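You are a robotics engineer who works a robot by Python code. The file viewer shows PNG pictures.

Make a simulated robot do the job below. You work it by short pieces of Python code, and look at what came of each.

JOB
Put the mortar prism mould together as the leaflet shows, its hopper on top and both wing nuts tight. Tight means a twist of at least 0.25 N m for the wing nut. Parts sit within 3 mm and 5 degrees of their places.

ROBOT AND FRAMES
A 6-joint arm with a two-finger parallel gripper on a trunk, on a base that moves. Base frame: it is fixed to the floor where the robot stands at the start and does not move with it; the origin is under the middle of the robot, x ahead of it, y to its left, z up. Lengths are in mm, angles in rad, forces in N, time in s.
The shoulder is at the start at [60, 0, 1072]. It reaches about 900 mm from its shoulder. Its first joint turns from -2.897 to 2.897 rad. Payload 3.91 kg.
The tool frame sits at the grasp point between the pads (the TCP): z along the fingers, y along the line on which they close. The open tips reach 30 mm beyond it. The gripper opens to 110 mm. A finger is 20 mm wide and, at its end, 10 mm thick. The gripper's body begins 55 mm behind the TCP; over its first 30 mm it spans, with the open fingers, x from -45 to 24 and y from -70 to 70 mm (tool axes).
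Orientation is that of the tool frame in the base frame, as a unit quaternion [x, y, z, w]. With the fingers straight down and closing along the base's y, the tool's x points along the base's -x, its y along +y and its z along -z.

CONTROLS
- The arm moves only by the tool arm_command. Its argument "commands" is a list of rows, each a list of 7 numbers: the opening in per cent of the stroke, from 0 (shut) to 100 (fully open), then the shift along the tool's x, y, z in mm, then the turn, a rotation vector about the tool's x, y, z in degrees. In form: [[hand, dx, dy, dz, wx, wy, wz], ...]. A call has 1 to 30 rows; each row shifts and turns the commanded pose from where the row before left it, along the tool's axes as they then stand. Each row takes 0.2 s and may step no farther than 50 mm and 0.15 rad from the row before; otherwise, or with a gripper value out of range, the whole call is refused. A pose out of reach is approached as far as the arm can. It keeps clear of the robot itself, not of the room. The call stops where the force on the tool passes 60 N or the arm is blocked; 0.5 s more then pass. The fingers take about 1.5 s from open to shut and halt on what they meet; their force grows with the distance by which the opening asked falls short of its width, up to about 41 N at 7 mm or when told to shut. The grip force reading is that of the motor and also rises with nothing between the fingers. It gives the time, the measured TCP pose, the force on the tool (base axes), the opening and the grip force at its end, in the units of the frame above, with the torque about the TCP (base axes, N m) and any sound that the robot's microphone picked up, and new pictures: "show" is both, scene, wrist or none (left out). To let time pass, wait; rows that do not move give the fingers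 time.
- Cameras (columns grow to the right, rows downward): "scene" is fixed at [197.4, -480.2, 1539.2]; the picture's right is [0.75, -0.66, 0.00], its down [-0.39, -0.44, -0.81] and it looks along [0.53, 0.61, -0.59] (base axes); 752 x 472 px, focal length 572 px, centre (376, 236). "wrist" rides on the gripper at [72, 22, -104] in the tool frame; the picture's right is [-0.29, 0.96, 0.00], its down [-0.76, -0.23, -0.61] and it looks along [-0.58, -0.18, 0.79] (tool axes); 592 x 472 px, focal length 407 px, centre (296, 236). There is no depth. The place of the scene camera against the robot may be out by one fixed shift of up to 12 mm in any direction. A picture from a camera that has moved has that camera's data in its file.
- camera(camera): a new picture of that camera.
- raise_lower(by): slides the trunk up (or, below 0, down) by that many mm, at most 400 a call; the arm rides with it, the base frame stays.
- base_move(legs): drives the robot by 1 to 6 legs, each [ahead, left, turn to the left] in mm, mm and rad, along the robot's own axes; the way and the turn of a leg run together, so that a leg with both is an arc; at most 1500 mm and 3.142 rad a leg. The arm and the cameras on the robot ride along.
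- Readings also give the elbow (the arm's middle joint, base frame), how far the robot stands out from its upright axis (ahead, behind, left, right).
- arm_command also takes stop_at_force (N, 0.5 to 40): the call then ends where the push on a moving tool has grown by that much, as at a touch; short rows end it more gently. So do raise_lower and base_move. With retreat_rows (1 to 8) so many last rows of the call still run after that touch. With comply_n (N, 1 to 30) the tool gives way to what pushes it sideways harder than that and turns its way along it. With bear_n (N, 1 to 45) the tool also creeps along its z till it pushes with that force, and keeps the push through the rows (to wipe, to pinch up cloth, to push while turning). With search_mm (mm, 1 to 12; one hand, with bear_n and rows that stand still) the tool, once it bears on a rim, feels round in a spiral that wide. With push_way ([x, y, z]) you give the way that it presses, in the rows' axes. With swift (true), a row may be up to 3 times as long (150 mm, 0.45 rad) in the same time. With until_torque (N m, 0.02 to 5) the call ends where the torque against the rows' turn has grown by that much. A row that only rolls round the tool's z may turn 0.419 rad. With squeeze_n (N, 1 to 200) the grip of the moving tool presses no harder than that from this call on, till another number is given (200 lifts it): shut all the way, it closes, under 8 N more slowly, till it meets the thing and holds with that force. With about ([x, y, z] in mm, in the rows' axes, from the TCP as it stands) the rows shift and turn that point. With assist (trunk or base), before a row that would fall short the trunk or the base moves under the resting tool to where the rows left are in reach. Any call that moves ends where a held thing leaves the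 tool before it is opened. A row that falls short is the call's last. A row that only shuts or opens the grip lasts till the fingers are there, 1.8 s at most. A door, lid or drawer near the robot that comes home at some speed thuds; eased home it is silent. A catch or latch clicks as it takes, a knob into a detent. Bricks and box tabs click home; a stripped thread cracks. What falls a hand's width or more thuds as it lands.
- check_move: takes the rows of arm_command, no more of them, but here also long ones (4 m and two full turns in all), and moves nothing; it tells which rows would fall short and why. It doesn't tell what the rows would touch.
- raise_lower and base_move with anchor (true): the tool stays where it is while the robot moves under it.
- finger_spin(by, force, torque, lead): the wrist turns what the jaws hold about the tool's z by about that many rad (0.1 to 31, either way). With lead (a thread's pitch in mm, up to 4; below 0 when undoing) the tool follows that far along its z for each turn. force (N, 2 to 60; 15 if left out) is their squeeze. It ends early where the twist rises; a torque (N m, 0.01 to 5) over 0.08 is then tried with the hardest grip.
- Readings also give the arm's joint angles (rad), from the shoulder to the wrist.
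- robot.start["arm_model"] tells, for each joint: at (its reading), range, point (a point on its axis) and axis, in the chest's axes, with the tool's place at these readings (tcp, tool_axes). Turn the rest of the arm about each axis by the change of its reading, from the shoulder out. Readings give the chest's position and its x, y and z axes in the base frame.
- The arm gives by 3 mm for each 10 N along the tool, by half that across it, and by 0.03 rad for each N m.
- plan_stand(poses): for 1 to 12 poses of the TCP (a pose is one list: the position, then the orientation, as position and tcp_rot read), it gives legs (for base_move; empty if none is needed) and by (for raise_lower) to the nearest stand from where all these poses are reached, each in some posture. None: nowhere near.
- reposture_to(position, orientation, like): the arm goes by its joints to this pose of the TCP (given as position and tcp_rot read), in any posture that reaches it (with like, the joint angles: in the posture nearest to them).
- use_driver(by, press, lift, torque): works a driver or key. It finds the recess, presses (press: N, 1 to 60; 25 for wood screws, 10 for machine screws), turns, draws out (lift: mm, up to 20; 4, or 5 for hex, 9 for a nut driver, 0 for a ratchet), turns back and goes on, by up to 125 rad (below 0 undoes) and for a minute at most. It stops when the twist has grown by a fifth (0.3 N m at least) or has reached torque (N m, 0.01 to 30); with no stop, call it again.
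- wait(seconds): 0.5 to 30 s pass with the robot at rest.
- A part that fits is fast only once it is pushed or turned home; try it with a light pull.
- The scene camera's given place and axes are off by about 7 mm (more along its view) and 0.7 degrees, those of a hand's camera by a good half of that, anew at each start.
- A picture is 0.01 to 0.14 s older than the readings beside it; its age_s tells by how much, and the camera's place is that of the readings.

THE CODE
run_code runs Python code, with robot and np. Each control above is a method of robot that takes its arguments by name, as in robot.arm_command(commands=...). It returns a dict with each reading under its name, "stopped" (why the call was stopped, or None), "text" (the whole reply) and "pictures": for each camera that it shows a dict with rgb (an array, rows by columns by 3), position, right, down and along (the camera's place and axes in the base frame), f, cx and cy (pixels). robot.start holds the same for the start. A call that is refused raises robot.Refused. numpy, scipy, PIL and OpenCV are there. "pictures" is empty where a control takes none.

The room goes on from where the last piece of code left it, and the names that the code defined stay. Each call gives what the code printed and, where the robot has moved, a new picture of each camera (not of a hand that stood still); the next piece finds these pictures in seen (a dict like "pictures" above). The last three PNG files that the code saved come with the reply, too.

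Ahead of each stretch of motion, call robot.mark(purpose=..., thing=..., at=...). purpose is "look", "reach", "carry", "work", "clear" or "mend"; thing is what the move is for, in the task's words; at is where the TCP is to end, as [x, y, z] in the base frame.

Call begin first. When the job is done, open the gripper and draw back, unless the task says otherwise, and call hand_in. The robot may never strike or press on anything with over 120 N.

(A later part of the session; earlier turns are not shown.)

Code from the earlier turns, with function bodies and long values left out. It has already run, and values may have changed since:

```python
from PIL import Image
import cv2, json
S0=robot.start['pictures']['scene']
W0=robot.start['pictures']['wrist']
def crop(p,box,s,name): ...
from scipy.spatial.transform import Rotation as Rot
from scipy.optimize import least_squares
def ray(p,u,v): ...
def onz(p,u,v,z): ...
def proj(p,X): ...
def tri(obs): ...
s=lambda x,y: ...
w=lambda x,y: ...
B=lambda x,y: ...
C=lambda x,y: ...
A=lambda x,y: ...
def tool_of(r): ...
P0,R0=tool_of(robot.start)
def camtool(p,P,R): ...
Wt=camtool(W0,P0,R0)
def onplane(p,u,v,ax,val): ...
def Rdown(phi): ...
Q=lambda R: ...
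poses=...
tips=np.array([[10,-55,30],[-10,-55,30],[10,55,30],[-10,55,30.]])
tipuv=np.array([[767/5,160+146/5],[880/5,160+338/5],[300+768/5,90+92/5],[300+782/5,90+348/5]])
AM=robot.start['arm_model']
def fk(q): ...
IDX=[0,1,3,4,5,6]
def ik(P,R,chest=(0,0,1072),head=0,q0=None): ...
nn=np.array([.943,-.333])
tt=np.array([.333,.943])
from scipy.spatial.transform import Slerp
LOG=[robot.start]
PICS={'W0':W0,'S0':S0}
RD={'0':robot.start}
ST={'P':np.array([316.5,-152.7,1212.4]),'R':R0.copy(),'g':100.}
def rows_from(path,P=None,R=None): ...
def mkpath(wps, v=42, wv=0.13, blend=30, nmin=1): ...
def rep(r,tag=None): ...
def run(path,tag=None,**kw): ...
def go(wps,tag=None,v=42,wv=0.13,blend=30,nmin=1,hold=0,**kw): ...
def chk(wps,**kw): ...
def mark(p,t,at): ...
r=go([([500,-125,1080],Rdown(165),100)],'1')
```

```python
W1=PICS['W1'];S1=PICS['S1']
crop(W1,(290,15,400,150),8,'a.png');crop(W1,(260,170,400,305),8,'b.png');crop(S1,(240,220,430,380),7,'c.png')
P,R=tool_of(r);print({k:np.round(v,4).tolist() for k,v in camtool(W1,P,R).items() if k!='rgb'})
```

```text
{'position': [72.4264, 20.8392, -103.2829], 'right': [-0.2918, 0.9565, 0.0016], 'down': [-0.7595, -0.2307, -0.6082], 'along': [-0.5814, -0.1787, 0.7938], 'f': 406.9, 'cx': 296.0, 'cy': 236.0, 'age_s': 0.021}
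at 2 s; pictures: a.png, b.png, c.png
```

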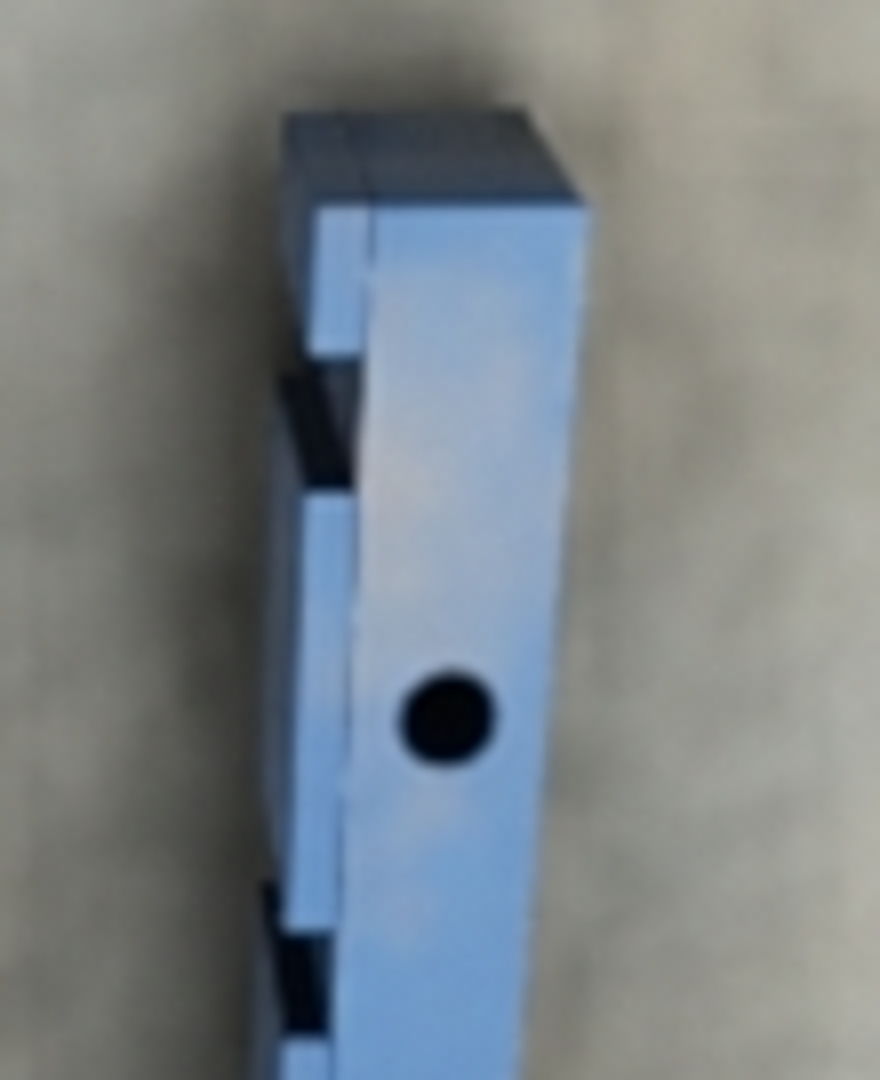

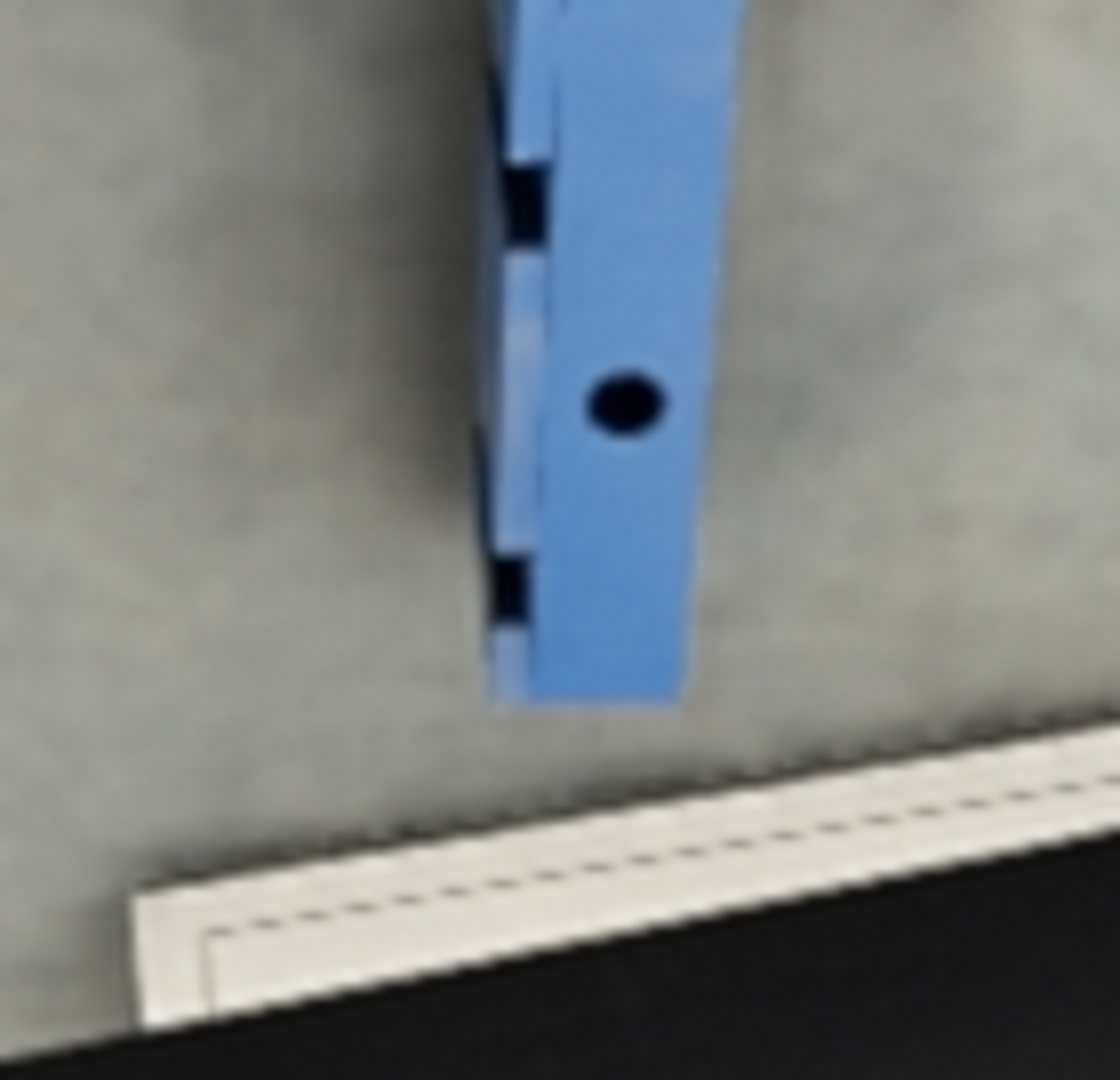

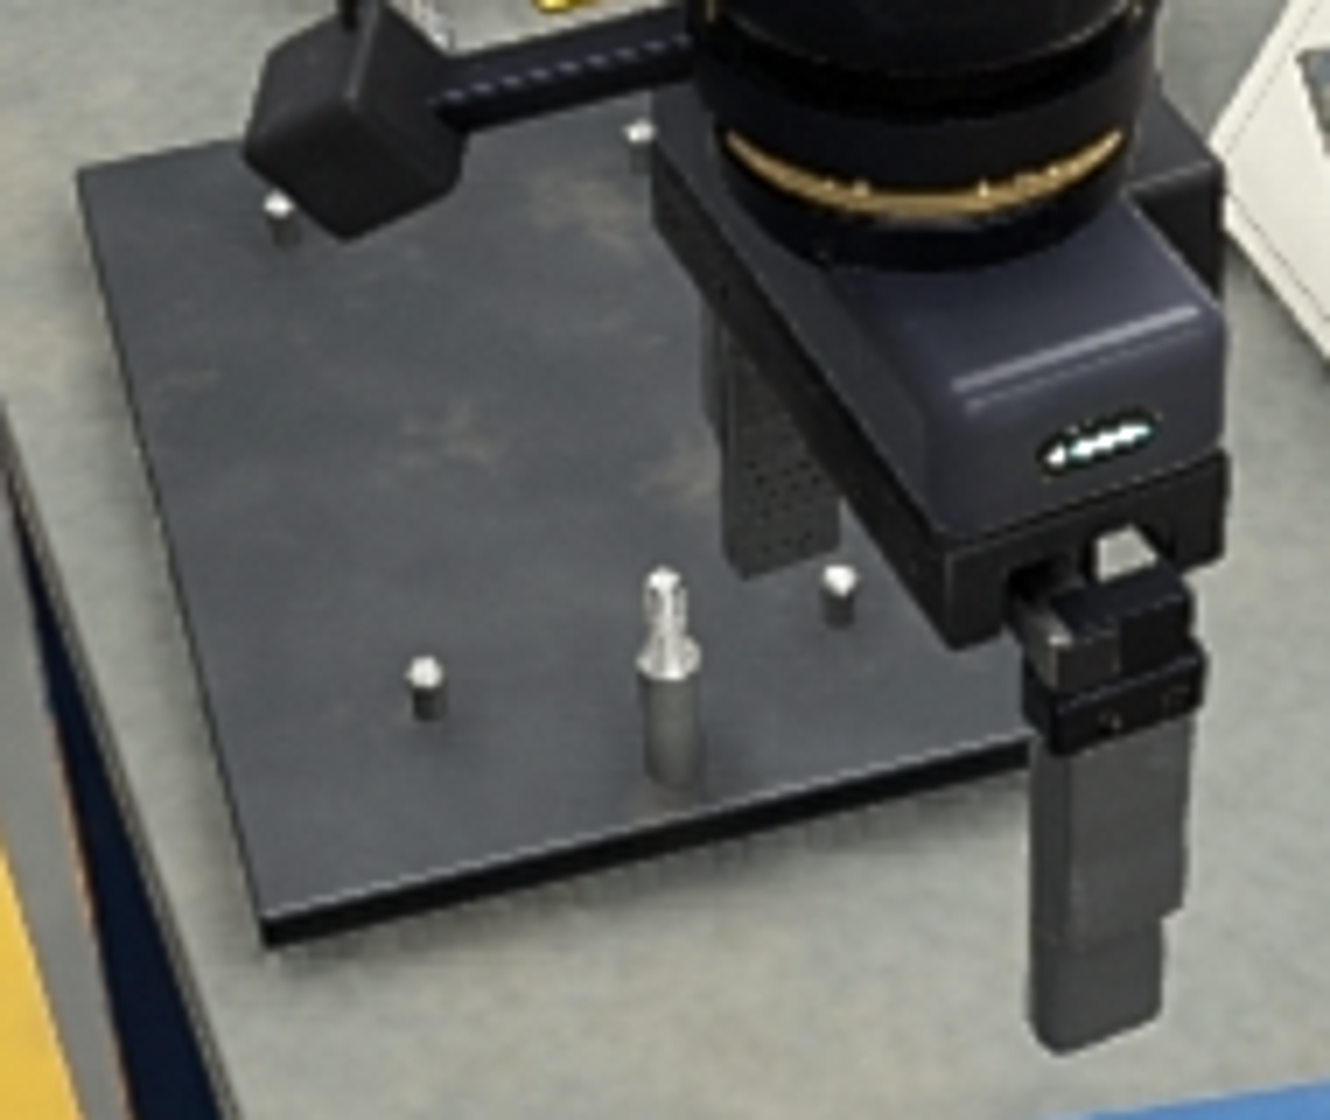

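```python
HE_t=np.array([71.8,21.7,-103.9])
def camR(p):
    M=np.stack([p['right'],p['down'],p['along']],1);U,_,V=np.linalg.svd(M);return U@V
HE_R=np.array(AM['tool_axes'])@camR(W0)
U,_,V=np.linalg.svd(HE_R);HE_R=U@V
def tcp_from(p):
    R=camR(p)@HE_R.T;return np.array(p['position'])-R@HE_t,R
print(tcp_from(W1))
PAR={};PRI={}
def par(n,v,s): PAR[n]=float(v);PRI[n]=(float(v),float(s))
for a in 'xyz': par('wt'+a,0,3);par('wr'+a,0,.005);par('st'+a,0,10);par('sr'+a,0,.012)
par('wf',0,.005);par('sf',0,.005);par('wk',0,.005);par('sk',0,.005)
par('zt',876,20)
par('w1x',580,50);par('w1y',-135,50);par('w1a',149,10);par('w2x',861,50);par('w2y',261,50);par('w2a',74,10)
par('wL',88,5);par('wb',8.5,2);par('wg',13.5,2);par('wH',40,1);par('hs',49,3);par('gp',49,3);par('gw',5,2);par('gb',8.5,2)
par('px',622,50);par('py',163,50);par('pa',157,10);par('pL',143,10);par('pW',95,10);par('pH',10,2);par('pu',93,5);par('pinH',14,5);par('su',126,5);par('sH',65,10);par('shH',40,3)
par('fx',10,.5);par('fy',0,.3);par('fz',30,.7)
_cc={}
def cam(n,v):
    if n not in _cc: _cc[n]=tcp_from(PICS[n]) if n[0]=='W' else (np.array(PICS[n]['position']),camR(PICS[n]))
    P,R=_cc[n];p=PICS[n]
    if n[0]=='W':
        C=P+R@(HE_t+[v['wtx'],v['wty'],v['wtz']]);M=R@HE_R@Rot.from_rotvec([v['wrx'],v['wry'],v['wrz']]).as_matrix();f=p['f']*(1+v['wf']);k=v['wk']
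    else:
        C=P+R@np.array([v['stx'],v['sty'],v['stz']]);M=R@Rot.from_rotvec([v['srx'],v['sry'],v['srz']]).as_matrix();f=p['f']*(1+v['sf']);k=v['sk']
    return C,M,f,k,p['cx'],p['cy']
def cproj(c,X):
    C,M,f,k,cx,cy=c;x=(np.asarray(X,float)-C)@M;x=x[...,:2]/x[...,2:];return x*(1+k*(x*x).sum(-1,keepdims=True))*f+[cx,cy]
def cray(c,u,v):
    C,M,f,k,cx,cy=c;xd=np.array([u-cx,v-cy])/f;x=xd.copy()
    for _ in range(8): x=xd/(1+k*x@x)
    return C,M@np.r_[x,1]
def cz(n,u,v,z):
    o,d=cray(cam(n,PAR),u,v);return o+d*(z-o[2])/d[2]
def loc(v,o,x,y,z):
    a=np.radians(v[o+'a']);c,s=np.cos(a),np.sin(a);return np.array([v[o+'x']+c*x-s*y,v[o+'y']+s*x+c*y,v['zt']+z])
def tl(n,x,y,z):
    if n not in _cc:_cc[n]=tcp_from(PICS[n])
    P,R=_cc[n];return P+R@np.array([x,y,z])
OBS=[]
def ob(n,expr,uv,s=.4): OBS.append((n,expr,compile(expr,'e','eval'),np.array(uv,float),s))
def env(v):
    e=dict(v);e['L']=lambda o,x,y,z:loc(v,o,x,y,z);e['T']=tl;e['np']=np;return e
def solve(show=True,thr=1.0):
    names=list(PAR);sc=np.array([PRI[n][1] for n in names]);m=np.array([PRI[n][0] for n in names])
    def res(x):
        v=dict(zip(names,m+x*sc));e=env(v);cs={};out=[x]
        for n,_,c,uv,s in OBS:
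            if n not in cs: cs[n]=cam(n,v)
            out.append((cproj(cs[n],eval(c,e))-uv)/s)
        return np.concatenate(out)
    S=least_squares(res,(np.array([PAR[n] for n in names])-m)/sc,loss='soft_l1',f_scale=2.5)
    PAR.update(zip(names,m+S.x*sc));sd=np.sqrt(np.diag(np.linalg.inv(S.jac.T@S.jac)))*sc
    if show: print('; '.join(('%s %.4f±%.4f' if sc[i]<.2 else '%s %.2f±%.2f')%(n,PAR[n],sd[i]) for i,n in enumerate(names) if show is True or any(n.startswith(z) for z in show)))
    rr=S.fun[len(names):].reshape(-1,2);print('rms',np.sqrt((rr**2).mean()))
    for o,q in zip(OBS,rr):
        if np.abs(q*o[4]).max()>thr: print('  ',o[0],o[1],q*o[4])
# wall frame: x along the wall, y toward the grooves
def Z(x0,y0,s): return lambda x,y:(x0+x/s,y0+y/s)
z=Z(345,355,9)
for e,uv in [("hs,0,wH",z(387,275)),("-hs,0,wH",z(1008,183)),("wL,-wb,wH",z(113,273)),("wL,wg,wH",z(134,388)),("wL,wg,0",z(139,547)),("-wL,-wb,wH",z(1247,101)),("-wL,wg,wH",z(1288,209)),("-wL,wg,0",z(1265,373))]: ob('S0',"L('w1',%s)"%e,uv)
z=Z(300,90,5)
for e,uv in [("hs,0,wH",z(408,598)),("-hs,0,wH",z(271,892)),("wL,-wb,wH",z(510,459)),("wL,wg,wH",z(421,442)),("wL,wg,0",z(396,367)),("wL,-wb,0",z(476,381))]: ob('W0',"L('w1',%s)"%e,uv)
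ob('W0',"L('p',-pW,pL,pH)",z(818,778));ob('W0',"L('p',pW,pL,pH)",z(1141,92));ob('W0',"L('p',pW,pL,0)",z(1122,77))
z=Z(290,15,8);z2=Z(260,170,8)
for e,uv in [("hs,0,wH",z(447,719)),("-hs,0,wH",z2(626,404)),("wL,-wb,wH",z(592,205)),("wL,wg,wH",z(316,205)),("wL,wg,0",z(285,112)),("wL,-wb,0",z(524,110)),("-wL,-wb,wH",z2(683,705)),("-wL,wg,wH",z2(490,703)),
 ("1.5*gp+gw,wg,wH",z(309,355)),("1.5*gp-gw,wg,wH",z(303,491)),("1.5*gp-gw,gb,wH",z(355,491)),(".5*gp+gw,wg,wH",z(284,931)),(".5*gp+gw,gb,wH",z(333,931)),(".5*gp-gw,wg,wH",z(280,1038)),
 ("-.5*gp+gw,gb,wH",z2(551,162)),("-.5*gp-gw,gb,wH",z2(547,250)),("-1.5*gp+gw,gb,wH",z2(532,553)),("-1.5*gp-gw,gb,wH",z2(529,626))]: ob('W1',"L('w1',%s)"%e,uv)
par('lx',692,50);par('ly',-257,50);par('lz',0,5)
ob('W1',"np.array([lx,ly,zt+lz])",z2(131,897));ob('S0',"np.array([lx,ly,zt+lz])",A(558,1253),.8)
z=Z(240,220,7)
for e,uv in [("pW,pL,pH",z(263,920)),("pW,pL,0",z(266,950)),("pW,-pL,pH",z(76,172)),("-pW,pL,pH",C(688,562)),("-pW,pL,0",C(688,583)),("-pW,-pL,pH",C(447,76))]: ob('S0',"L('p',%s)"%e,uv)
for e,uv in [("hs,pu,pH+pinH",C(203,529)),("-hs,pu,pH+pinH",C(500,463)),("hs,-pu,pH+pinH",C(99,195)),("-hs,-pu,pH+pinH",C(358,146)),("0,su,pH+shH",C(378,519)),("0,-su,pH+shH",C(206,74)),("0,su,pH+sH",C(374,465)),("0,-su,pH+sH",C(202,23))]: ob('S0',"L('p',%s)"%e,uv,.5)
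for (x,y,_),uv in zip(tips,tipuv): ob('W0',"T('W0',%d*fx,%d*(55+fy),fz)"%(np.sign(x),np.sign(y)),uv,.5)
ob('S1',"T('W1',fx,55+fy,fz)",z(745,580),.6);ob('S1',"T('W1',-fx,55+fy,fz)",z(838,549),.6);ob('S0',"T('W0',fx,55+fy,fz)",(150+190/5,190+616/5),.6)
solve()
```

```text
(array([ 499.58, -124.28, 1080.08]), array([[-0.96,  0.26, -0.  ],
       [ 0.26,  0.96,  0.01],
       [ 0.  ,  0.01, -1.  ]]))
wtx -1.84±0.60; wrx 0.0065±0.0017; stx 0.64±2.17; srx -0.0107±0.0027; wty -3.99±0.24; wry 0.0106±0.0014; sty 2.51±1.87; sry -0.0035±0.0028; wtz 1.07±1.09; wrz -0.0081±0.0017; stz -8.06±3.66; srz 0.0065±0.0018; wf -0.0026±0.0040; sf 0.0029±0.0045; wk -0.0000±0.0043; sk -0.0005±0.0050; zt 860.50±1.60; w1x 581.81±0.48; w1y -133.74±0.34; w1a 149.15±0.10; w2x 861.00±50.00; w2y 261.00±50.00; w2a 74.00±10.00; wL 90.95±0.33; wb 8.60±0.24; wg 13.36±0.22; wH 39.46±0.51; hs 49.52±0.23; gp 49.51±0.19; gw 5.30±0.10; gb 9.12±0.23; px 618.08±1.04; py 163.82±1.50; pa 156.96±0.15; pL 142.66±0.96; pW 98.43±0.37; pH 9.60±0.61; pu 92.42±0.83; pinH 13.80±0.74; su 126.87±0.96; sH 58.47±0.92; shH 35.34±0.91; fx 9.54±0.12; fy 0.17±0.28; fz 29.93±0.68; lx 684.81±1.28; ly -262.18±0.94; lz 3.09±1.47
rms 0.5391550737124728
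at 2 s; pictures: none, as the robot has not moved
```

```python
G=loc(PAR,'w1',0,2.4,0);print(G)
mark('reach','first end wall',[G[0],G[1],903])
r=go([([G[0],G[1],950],Rdown(PAR['w1a']),45)],'2')
print(tcp_from(PICS['W2']))
crop(PICS['W2'],(200,0,420,250),5,'a.png')
```

```text
[ 580.58 -135.8   860.5 ]
2 t 4.1 stop None P [ 580.6 -135.   949.7] phi 149.15 zax [-2.  1.] F [0.6, -0.1, -0.7] T [0.01, 0.03, 0.03] op 49.3 0.1
    {"joints allow a turn about the tool's z of": [2.618, -3.142]}
(array([ 580.15, -135.25,  949.51]), array([[-0.86,  0.51, -0.  ],
       [ 0.51,  0.86,  0.  ],
       [ 0.  ,  0.  , -1.  ]]))
at 4 s; pictures: scene, wrist, a.png
```

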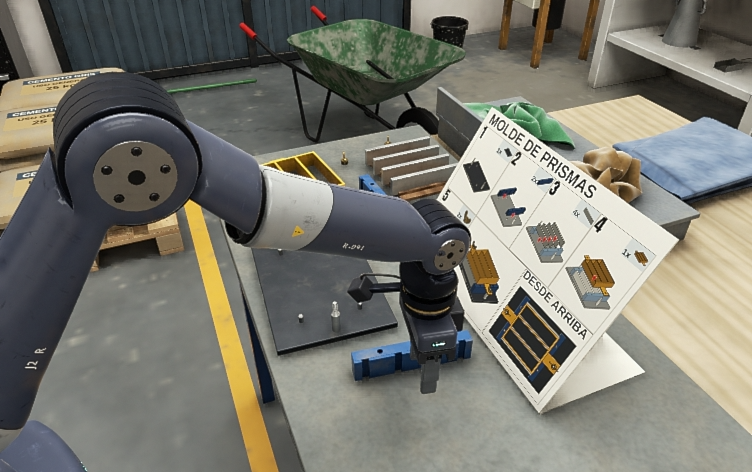

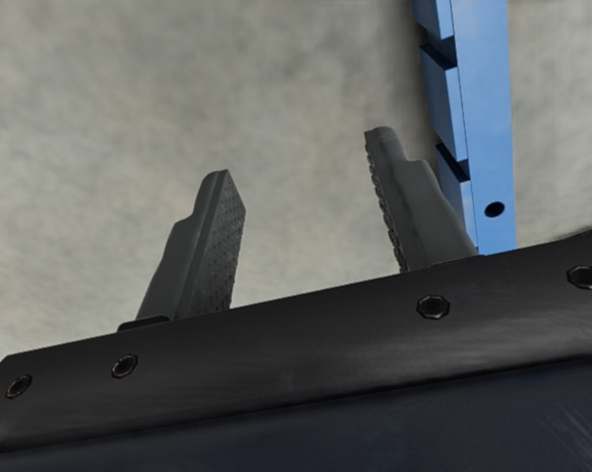

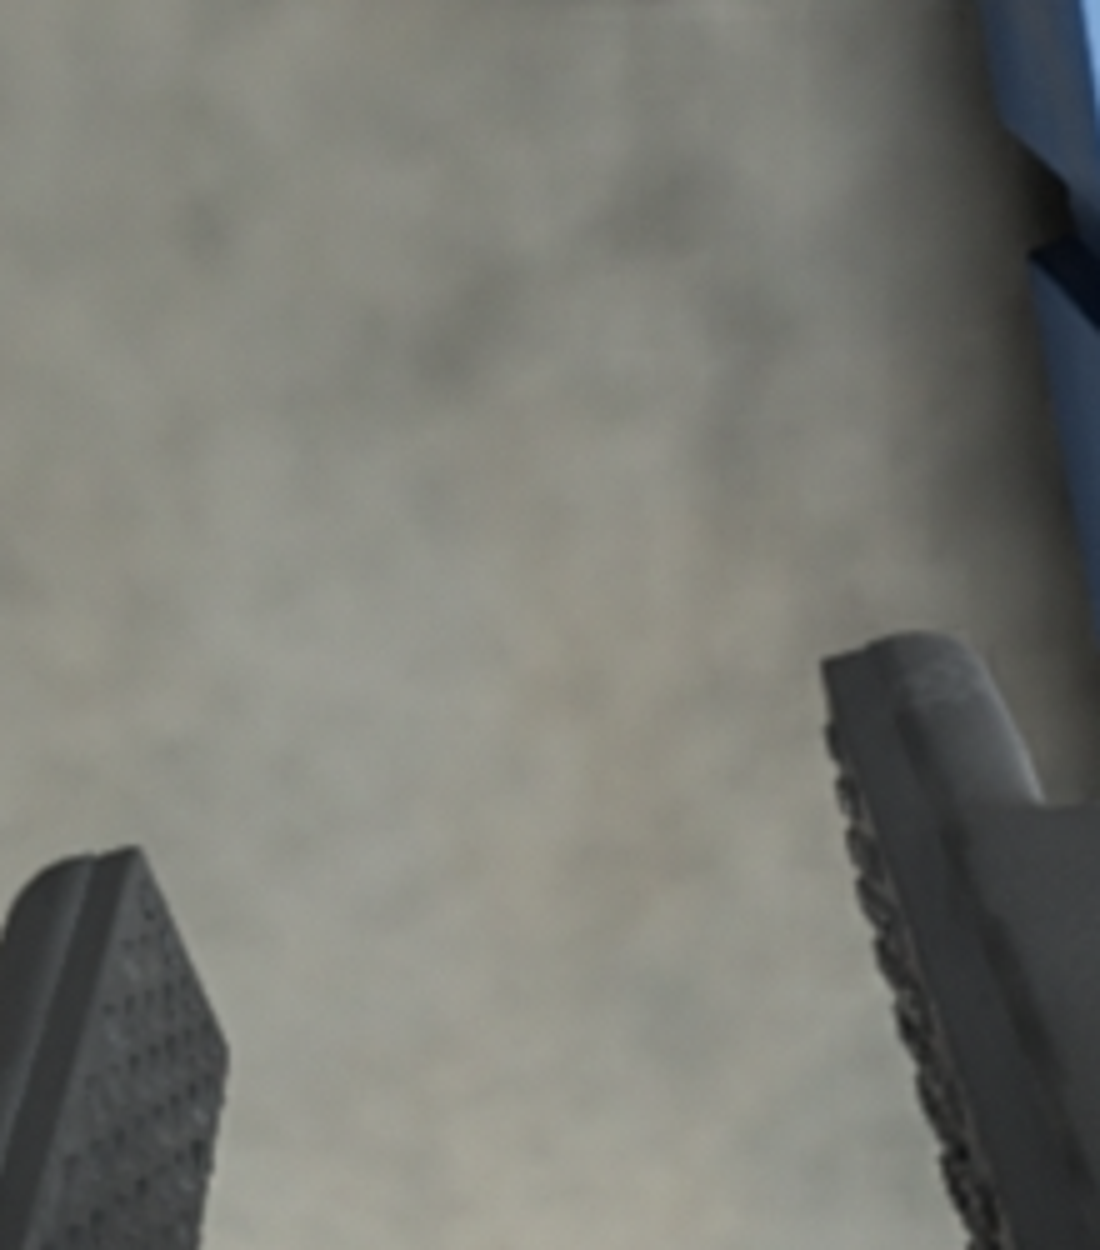

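```python
print(r['text'])
W2=PICS['W2'];S2=PICS['S2']
print('later picture differs by',np.abs(np.asarray(seen['wrist']['rgb']).astype(float)-W2['rgb']).mean(), np.abs(cv2.GaussianBlur(np.asarray(seen['wrist']['rgb']).astype(float)-W2['rgb'],(5,5),0)).max())
PICS['W2']=seen['wrist'];PICS['S2']=seen['scene'];W2=PICS['W2'];S2=PICS['S2']
crop(W2,(390,0,540,260),5,'a.png');crop(S2,(330,300,490,400),9,'b.png')
d=np.abs(np.asarray(S2['rgb']).astype(float)-S0['rgb']);Image.fromarray(np.clip(d*3,0,255).astype(np.uint8)).resize((1504,944)).save('c.png')
```

```text
time: 4.1
position: [580.6, -135.0, 949.7]
tcp_rot: [0.266, 0.964, 0.0, -0.001]
ft_force: [0.6, -0.1, -0.7]
wrist_torque: [0.01, 0.03, 0.03]
opening: 49.3
grasp_force: 0.1
joint angles: [0.257, 0.845, 0.0, 1.203, 0.002, 1.096, 0.281]
elbow: [302.1, -67.9, 1335.9]
joints allow a turn about the tool's z of: [2.618, -3.142]
trunk travel left (down, up): [-512.0, 78.0]
robot x, y, heading: [0.6, -0.6, 0.006]
stands out: [631.0, 296.0, 296.0, 296.0]
chest position: [1.7, 0.4, 1070.9]
chest axes: [[1.0, 0.0, -0.001], [0.0, 1.0, -0.0001], [0.001, 0.0001, 1.0]]
later picture differs by 5.640263542143839 195.51171875
at 4 s; pictures: a.png, b.png, c.png
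```

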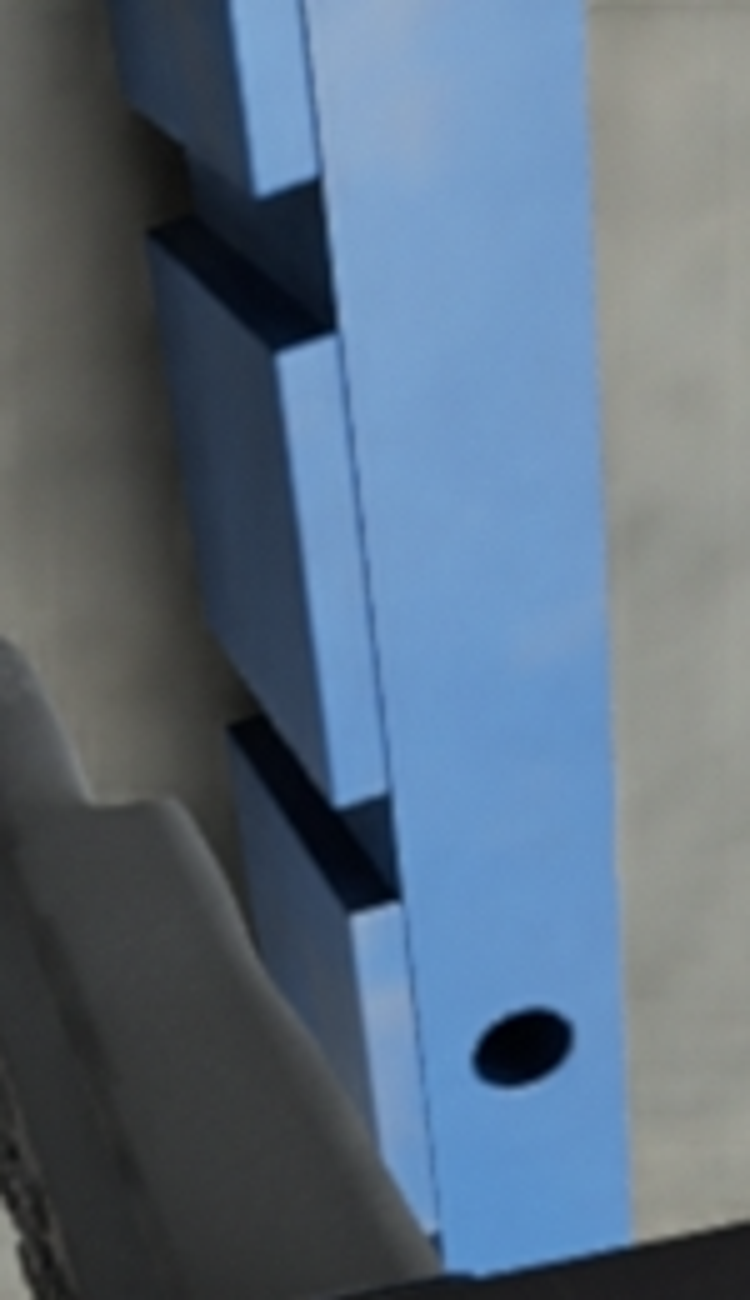

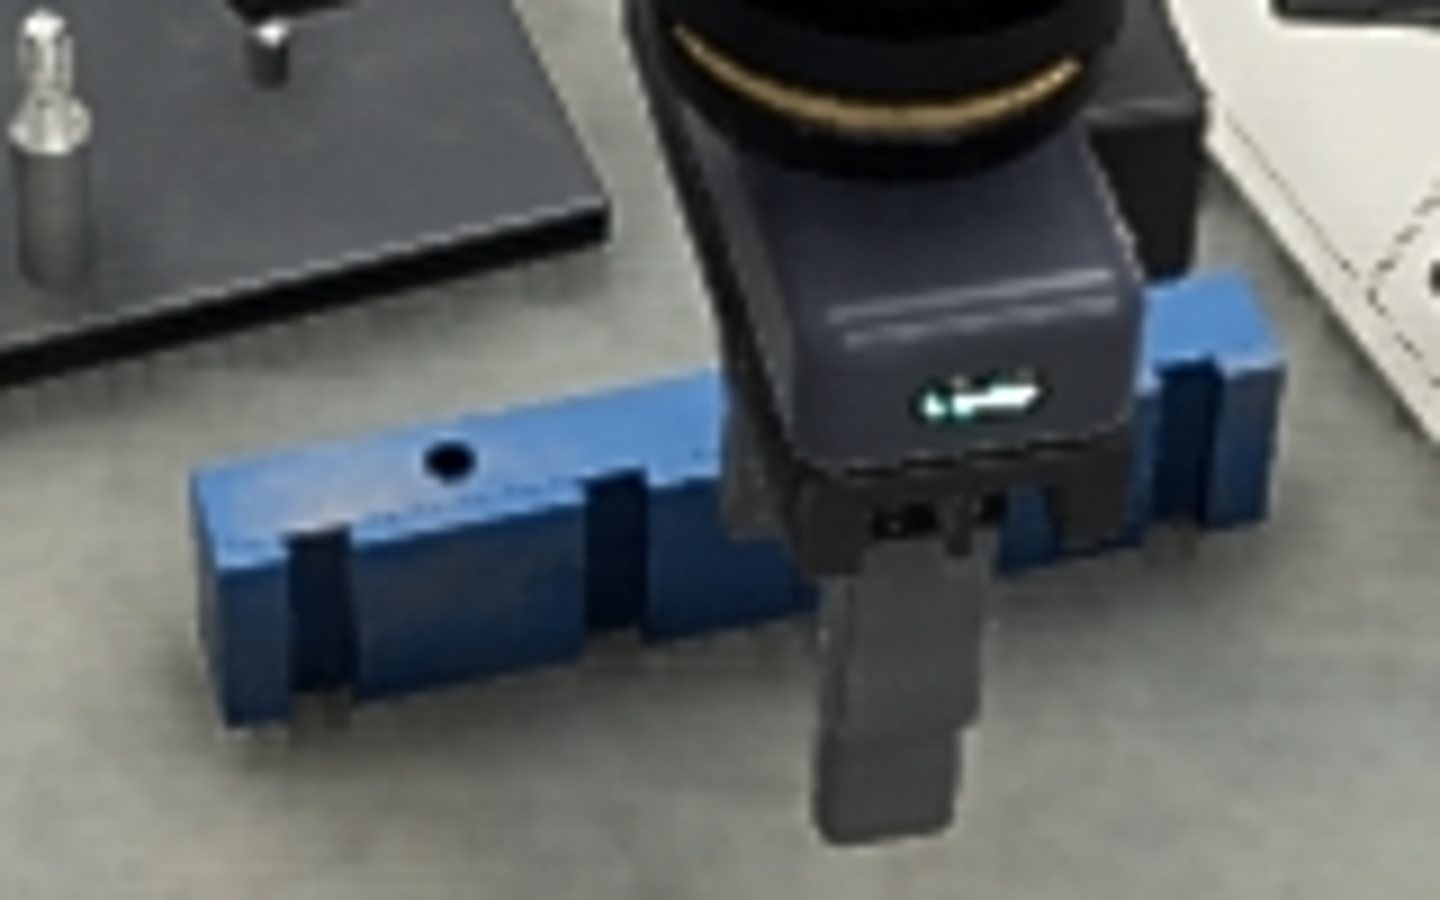

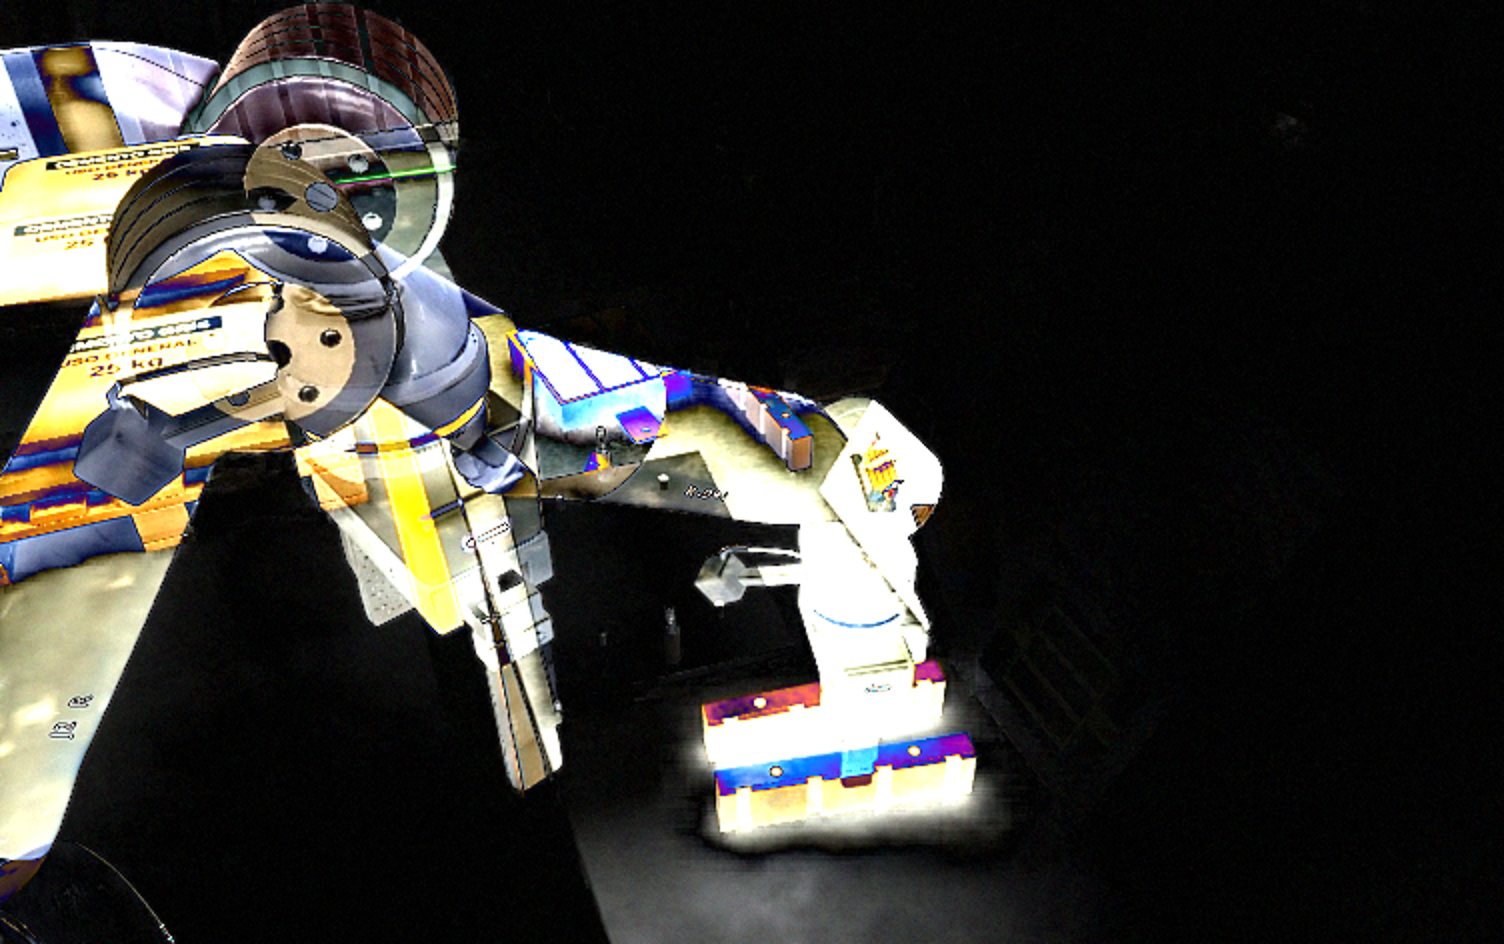

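```python
par('w3x',600,50);par('w3y',-75,50);par('w3a',152,10)
z=Z(390,0,5)
for e,uv in [("-hs,0,wH",z(522,1047)),(".5*gp+gw,wg,wH",z(254,198)),(".5*gp+gw,gb,wH",z(321,178)),(".5*gp-gw,wg,wH",z(275,353)),(".5*gp-gw,gb,wH",z(338,331)),("-.5*gp+gw,wg,wH",z(333,809)),("-.5*gp+gw,gb,wH",z(390,792)),("-.5*gp-gw,wg,wH",z(349,914)),("-.5*gp-gw,gb,wH",z(402,900)),(".5*gp-gw,wg,0",z(145,232)),("-.5*gp-gw,wg,0",z(227,726))]: ob('W2',"L('w3',%s)"%e,uv)
z=Z(330,300,9)
for e,uv in [("hs,0,wH",z(449,459)),("wL,-wb,wH",z(192,473)),("wL,wg,wH",z(218,570)),("wL,wg,0",z(226,729)),("-wL,-wb,wH",z(1240,270)),("-wL,wg,wH",z(1286,361)),("-wL,wg,0",z(1266,518))]: ob('S2',"L('w3',%s)"%e,uv)
c=robot.camera(camera='wrist');print(c['text']);print(np.abs(cv2.GaussianBlur(np.asarray(c['pictures']['wrist']['rgb']).astype(float)-W2['rgb'],(5,5),0)).max())
par('o2',24.7,.3)
z=Z(200,0,5)
ob('W2',"T('W2',fx,o2+fy,fz)",z(820,661),.5);ob('W2',"T('W2',fx,-o2-fy,fz)",z(138,845),.5);ob('W2',"T('W2',-fx,-o2-fy,fz)",z(231,1050),.5)
solve()
```

```text
taken
11.6875
wtx -1.14±0.52; wrx 0.0052±0.0010; stx 1.17±1.95; srx -0.0038±0.0025; wty -4.52±0.19; wry 0.0145±0.0013; sty 6.56±1.82; sry -0.0032±0.0025; wtz 0.65±0.97; wrz -0.0052±0.0016; stz -11.52±3.76; srz 0.0075±0.0017; wf 0.0033±0.0033; sf 0.0054±0.0047; wk -0.0044±0.0044; sk -0.0018±0.0050; zt 861.57±1.29; w1x 582.75±0.39; w1y -133.45±0.30; w1a 149.09±0.09; w2x 861.00±50.00; w2y 261.00±50.00; w2a 74.00±10.00; wL 91.10±0.26; wb 8.56±0.22; wg 13.42±0.16; wH 38.25±0.35; hs 49.48±0.20; gp 49.44±0.17; gw 5.37±0.05; gb 9.01±0.16; px 620.46±0.93; py 166.04±1.36; pa 156.86±0.14; pL 144.27±0.96; pW 98.55±0.35; pH 9.54±0.61; pu 93.34±0.82; pinH 13.97±0.74; su 128.22±0.96; sH 58.54±0.91; shH 35.49±0.91; fx 9.51±0.10; fy 0.15±0.24; fz 29.98±0.68; lx 685.72±1.23; ly -261.62±0.89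; lz 1.89±1.45; w3x 620.02±0.47; w3y -73.87±0.29; w3a 152.73±0.12; o2 24.91±0.16
rms 0.8765900071632606
   W0 T('W0',-1*fx,1*(55+fy),fz) [-0.23 -1.21]
   S2 L('w3',wL,-wb,wH) [ 0.16 -1.17]
   S2 L('w3',wL,wg,0) [ 0.3  -1.16]
at 4 s; pictures: none, as the robot has not moved
```

```python
G=loc(PAR,'w3',0,2.4,0);print(G)
mark('reach','first end wall',[G[0],G[1],903])
r=go([([G[0],G[1],942],Rdown(PAR['w3a']),45)],'3')
print(tcp_from(PICS['W3']))
def fresh(tag):
    for k in('wrist','scene'): PICS[k[0].upper()+tag]=robot.camera(camera=k)['pictures'][k];_cc.pop(k[0].upper()+tag,None)
    P,R=tcp_from(PICS['W'+tag]);print('tcp',P,'phi %.2f'%(np.degrees(np.arctan2(R[1,0],R[0,0]))%360),'z',R[:2,2]*1000)
fresh('3')
crop(PICS['W3'],(200,0,420,310),4,'a.png')
```

```text
[618.92 -76.   861.57]
3 t 5.2 stop None P [618.2 -76.  941.4] phi 152.82 zax [-3.  5.] F [0.1, 0.9, -0.5] T [-0.01, 0.0, 0.0] op 49.3 0.2
    {"joints allow a turn about the tool's z of": [2.618, -3.316]}
(array([617.92, -75.03, 941.79]), array([[-0.89,  0.46, -0.  ],
       [ 0.46,  0.89,  0.01],
       [ 0.01,  0.  , -1.  ]]))
tcp [617.92 -75.03 941.79] phi 152.52 z [-4.38  7.25]
at 5 s; pictures: scene, wrist, a.png
```

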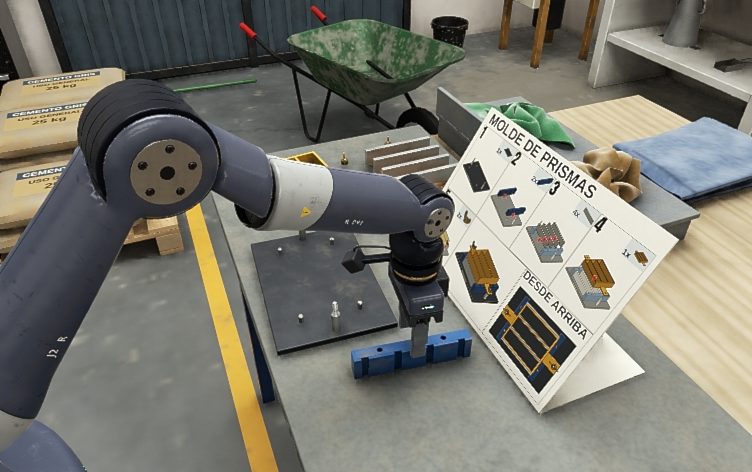

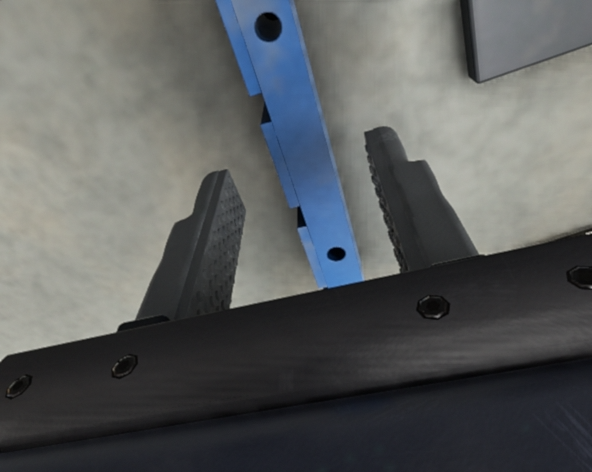

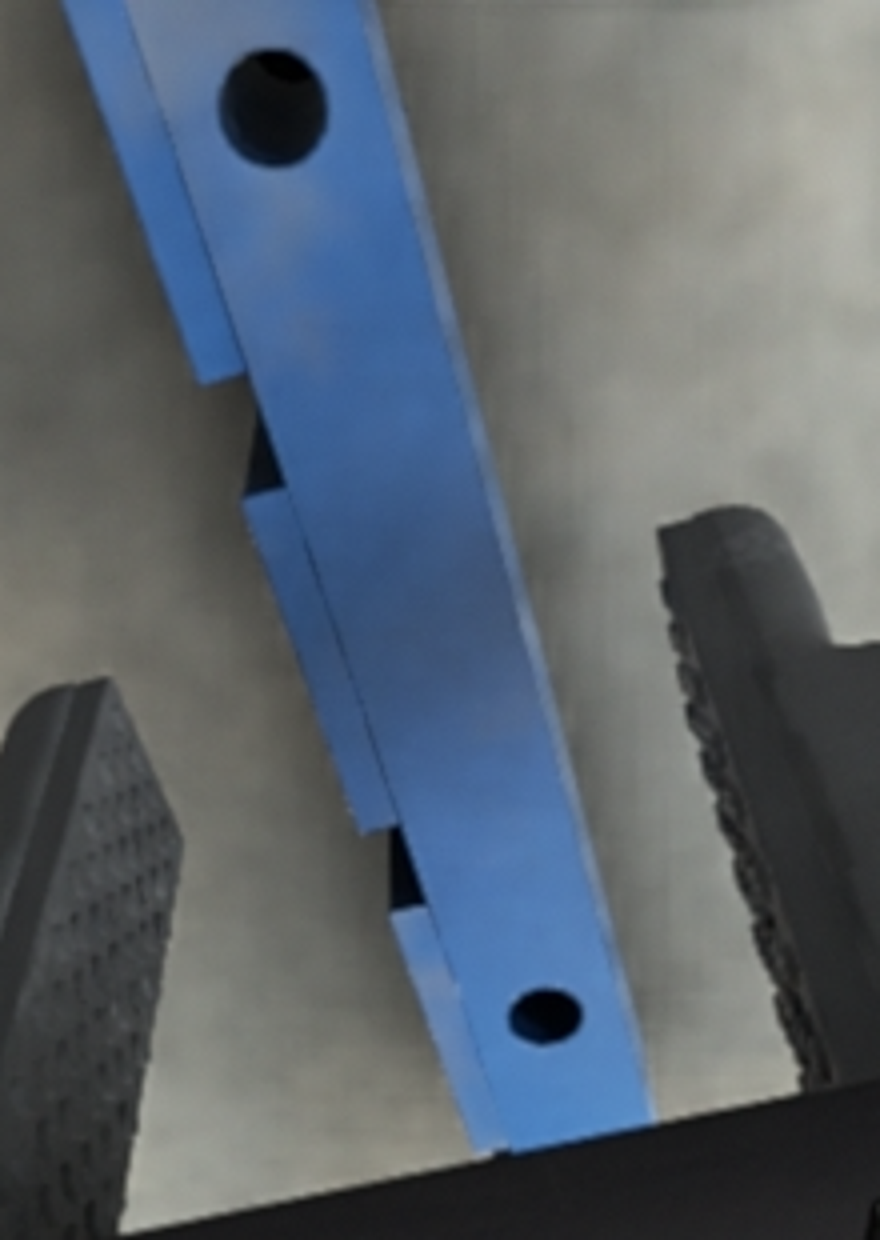

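```python
z=Z(200,0,4)
for e,uv in [("hs,0,wH",z(273,107)),("-hs,0,wH",z(545,1016)),(".5*gp+gw,wg,wH",z(201,385)),(".5*gp+gw,gb,wH",z(247,373)),(".5*gp-gw,wg,wH",z(243,498)),(".5*gp-gw,gb,wH",z(286,487)),("-.5*gp+gw,wg,wH",z(362,835)),("-.5*gp+gw,gb,wH",z(400,826)),("-.5*gp-gw,wg,wH",z(390,912)),("-.5*gp-gw,gb,wH",z(427,903))]: ob('W3',"L('w3',%s)"%e,uv)
crop(PICS['W3'],(440,0,592,110),8,'a.png');crop(PICS['S3'],(330,300,490,400),9,'b.png')
solve()
for k in '0123':
    rr=RD[k];p,R,_=fk(rr['joint angles']);ca=np.array(rr['chest axes']).T
    P1,R1=tcp_from(PICS['W'+k]);P2,R2=tool_of(rr)
    print(k,'fk',ca@p+[0,0,1072]-P1,Rot.from_matrix(ca@R@R1.T).as_rotvec()*1000,'read',P2-P1,Rot.from_matrix(R2@R1.T).as_rotvec()*1000,rr['chest position'])
```

```text
wtx -1.70±0.49; wrx 0.0070±0.0008; stx 2.45±1.79; srx -0.0053±0.0023; wty -4.34±0.18; wry 0.0128±0.0012; sty 5.30±1.71; sry -0.0045±0.0022; wtz 0.75±0.97; wrz -0.0069±0.0009; stz -12.78±3.54; srz 0.0079±0.0016; wf -0.0018±0.0028; sf 0.0020±0.0042; wk -0.0033±0.0039; sk -0.0023±0.0051; zt 859.03±1.03; w1x 583.21±0.35; w1y -133.68±0.28; w1a 149.13±0.08; w2x 861.00±50.00; w2y 261.00±50.00; w2a 74.00±10.00; wL 91.83±0.15; wb 8.68±0.20; wg 13.48±0.10; wH 38.88±0.31; hs 50.06±0.10; gp 49.95±0.08; gw 5.44±0.04; gb 9.09±0.10; px 621.12±0.79; py 168.12±1.21; pa 156.92±0.13; pL 145.26±0.90; pW 99.23±0.29; pH 9.61±0.62; pu 93.94±0.80; pinH 14.06±0.74; su 129.03±0.92; sH 59.05±0.90; shH 35.78±0.90; fx 9.54±0.10; fy 0.27±0.25; fz 29.95±0.68; lx 686.73±1.19; ly -262.84±0.82; lz 2.51±1.46; w3x 621.04±0.29; w3y -73.58±0.25; w3a 152.77±0.08; o2 24.86±0.16
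rms 0.9099928746214025
   W0 L('w1',wL,wg,0) [-0.78 -1.18]
   S2 L('w3',wL,-wb,wH) [ 0.17 -1.27]
   S2 L('w3',wL,wg,0) [ 0.35 -1.12]
0 fk [-0.04 -0.14 -0.14] [-0.03  0.22  0.01] read [ 0.1   0.09 -1.1 ] [-0.2  0.   0.1] [0.3, -0.5, 1072.2]
1 fk [ 0.22 -0.92  1.32] [-3.33 -3.8   1.06] read [1.12 0.88 0.72] [ 0.19 -1.62  3.15] [1.4, 0.5, 1070.9]
2 fk [-1.28 -0.94  0.14] [-0.47  0.03 -0.23] read [0.48 0.36 0.2 ] [-2.46 -0.69  0.35] [1.7, 0.4, 1070.9]
3 fk [-0.65 -1.04 -0.05] [-3.97 -0.53  3.21] read [ 0.28 -0.97 -0.39] [-2.4  -1.47  5.26] [1.9, 0.5, 1070.9]
at 5 s; pictures: a.png, b.png
```

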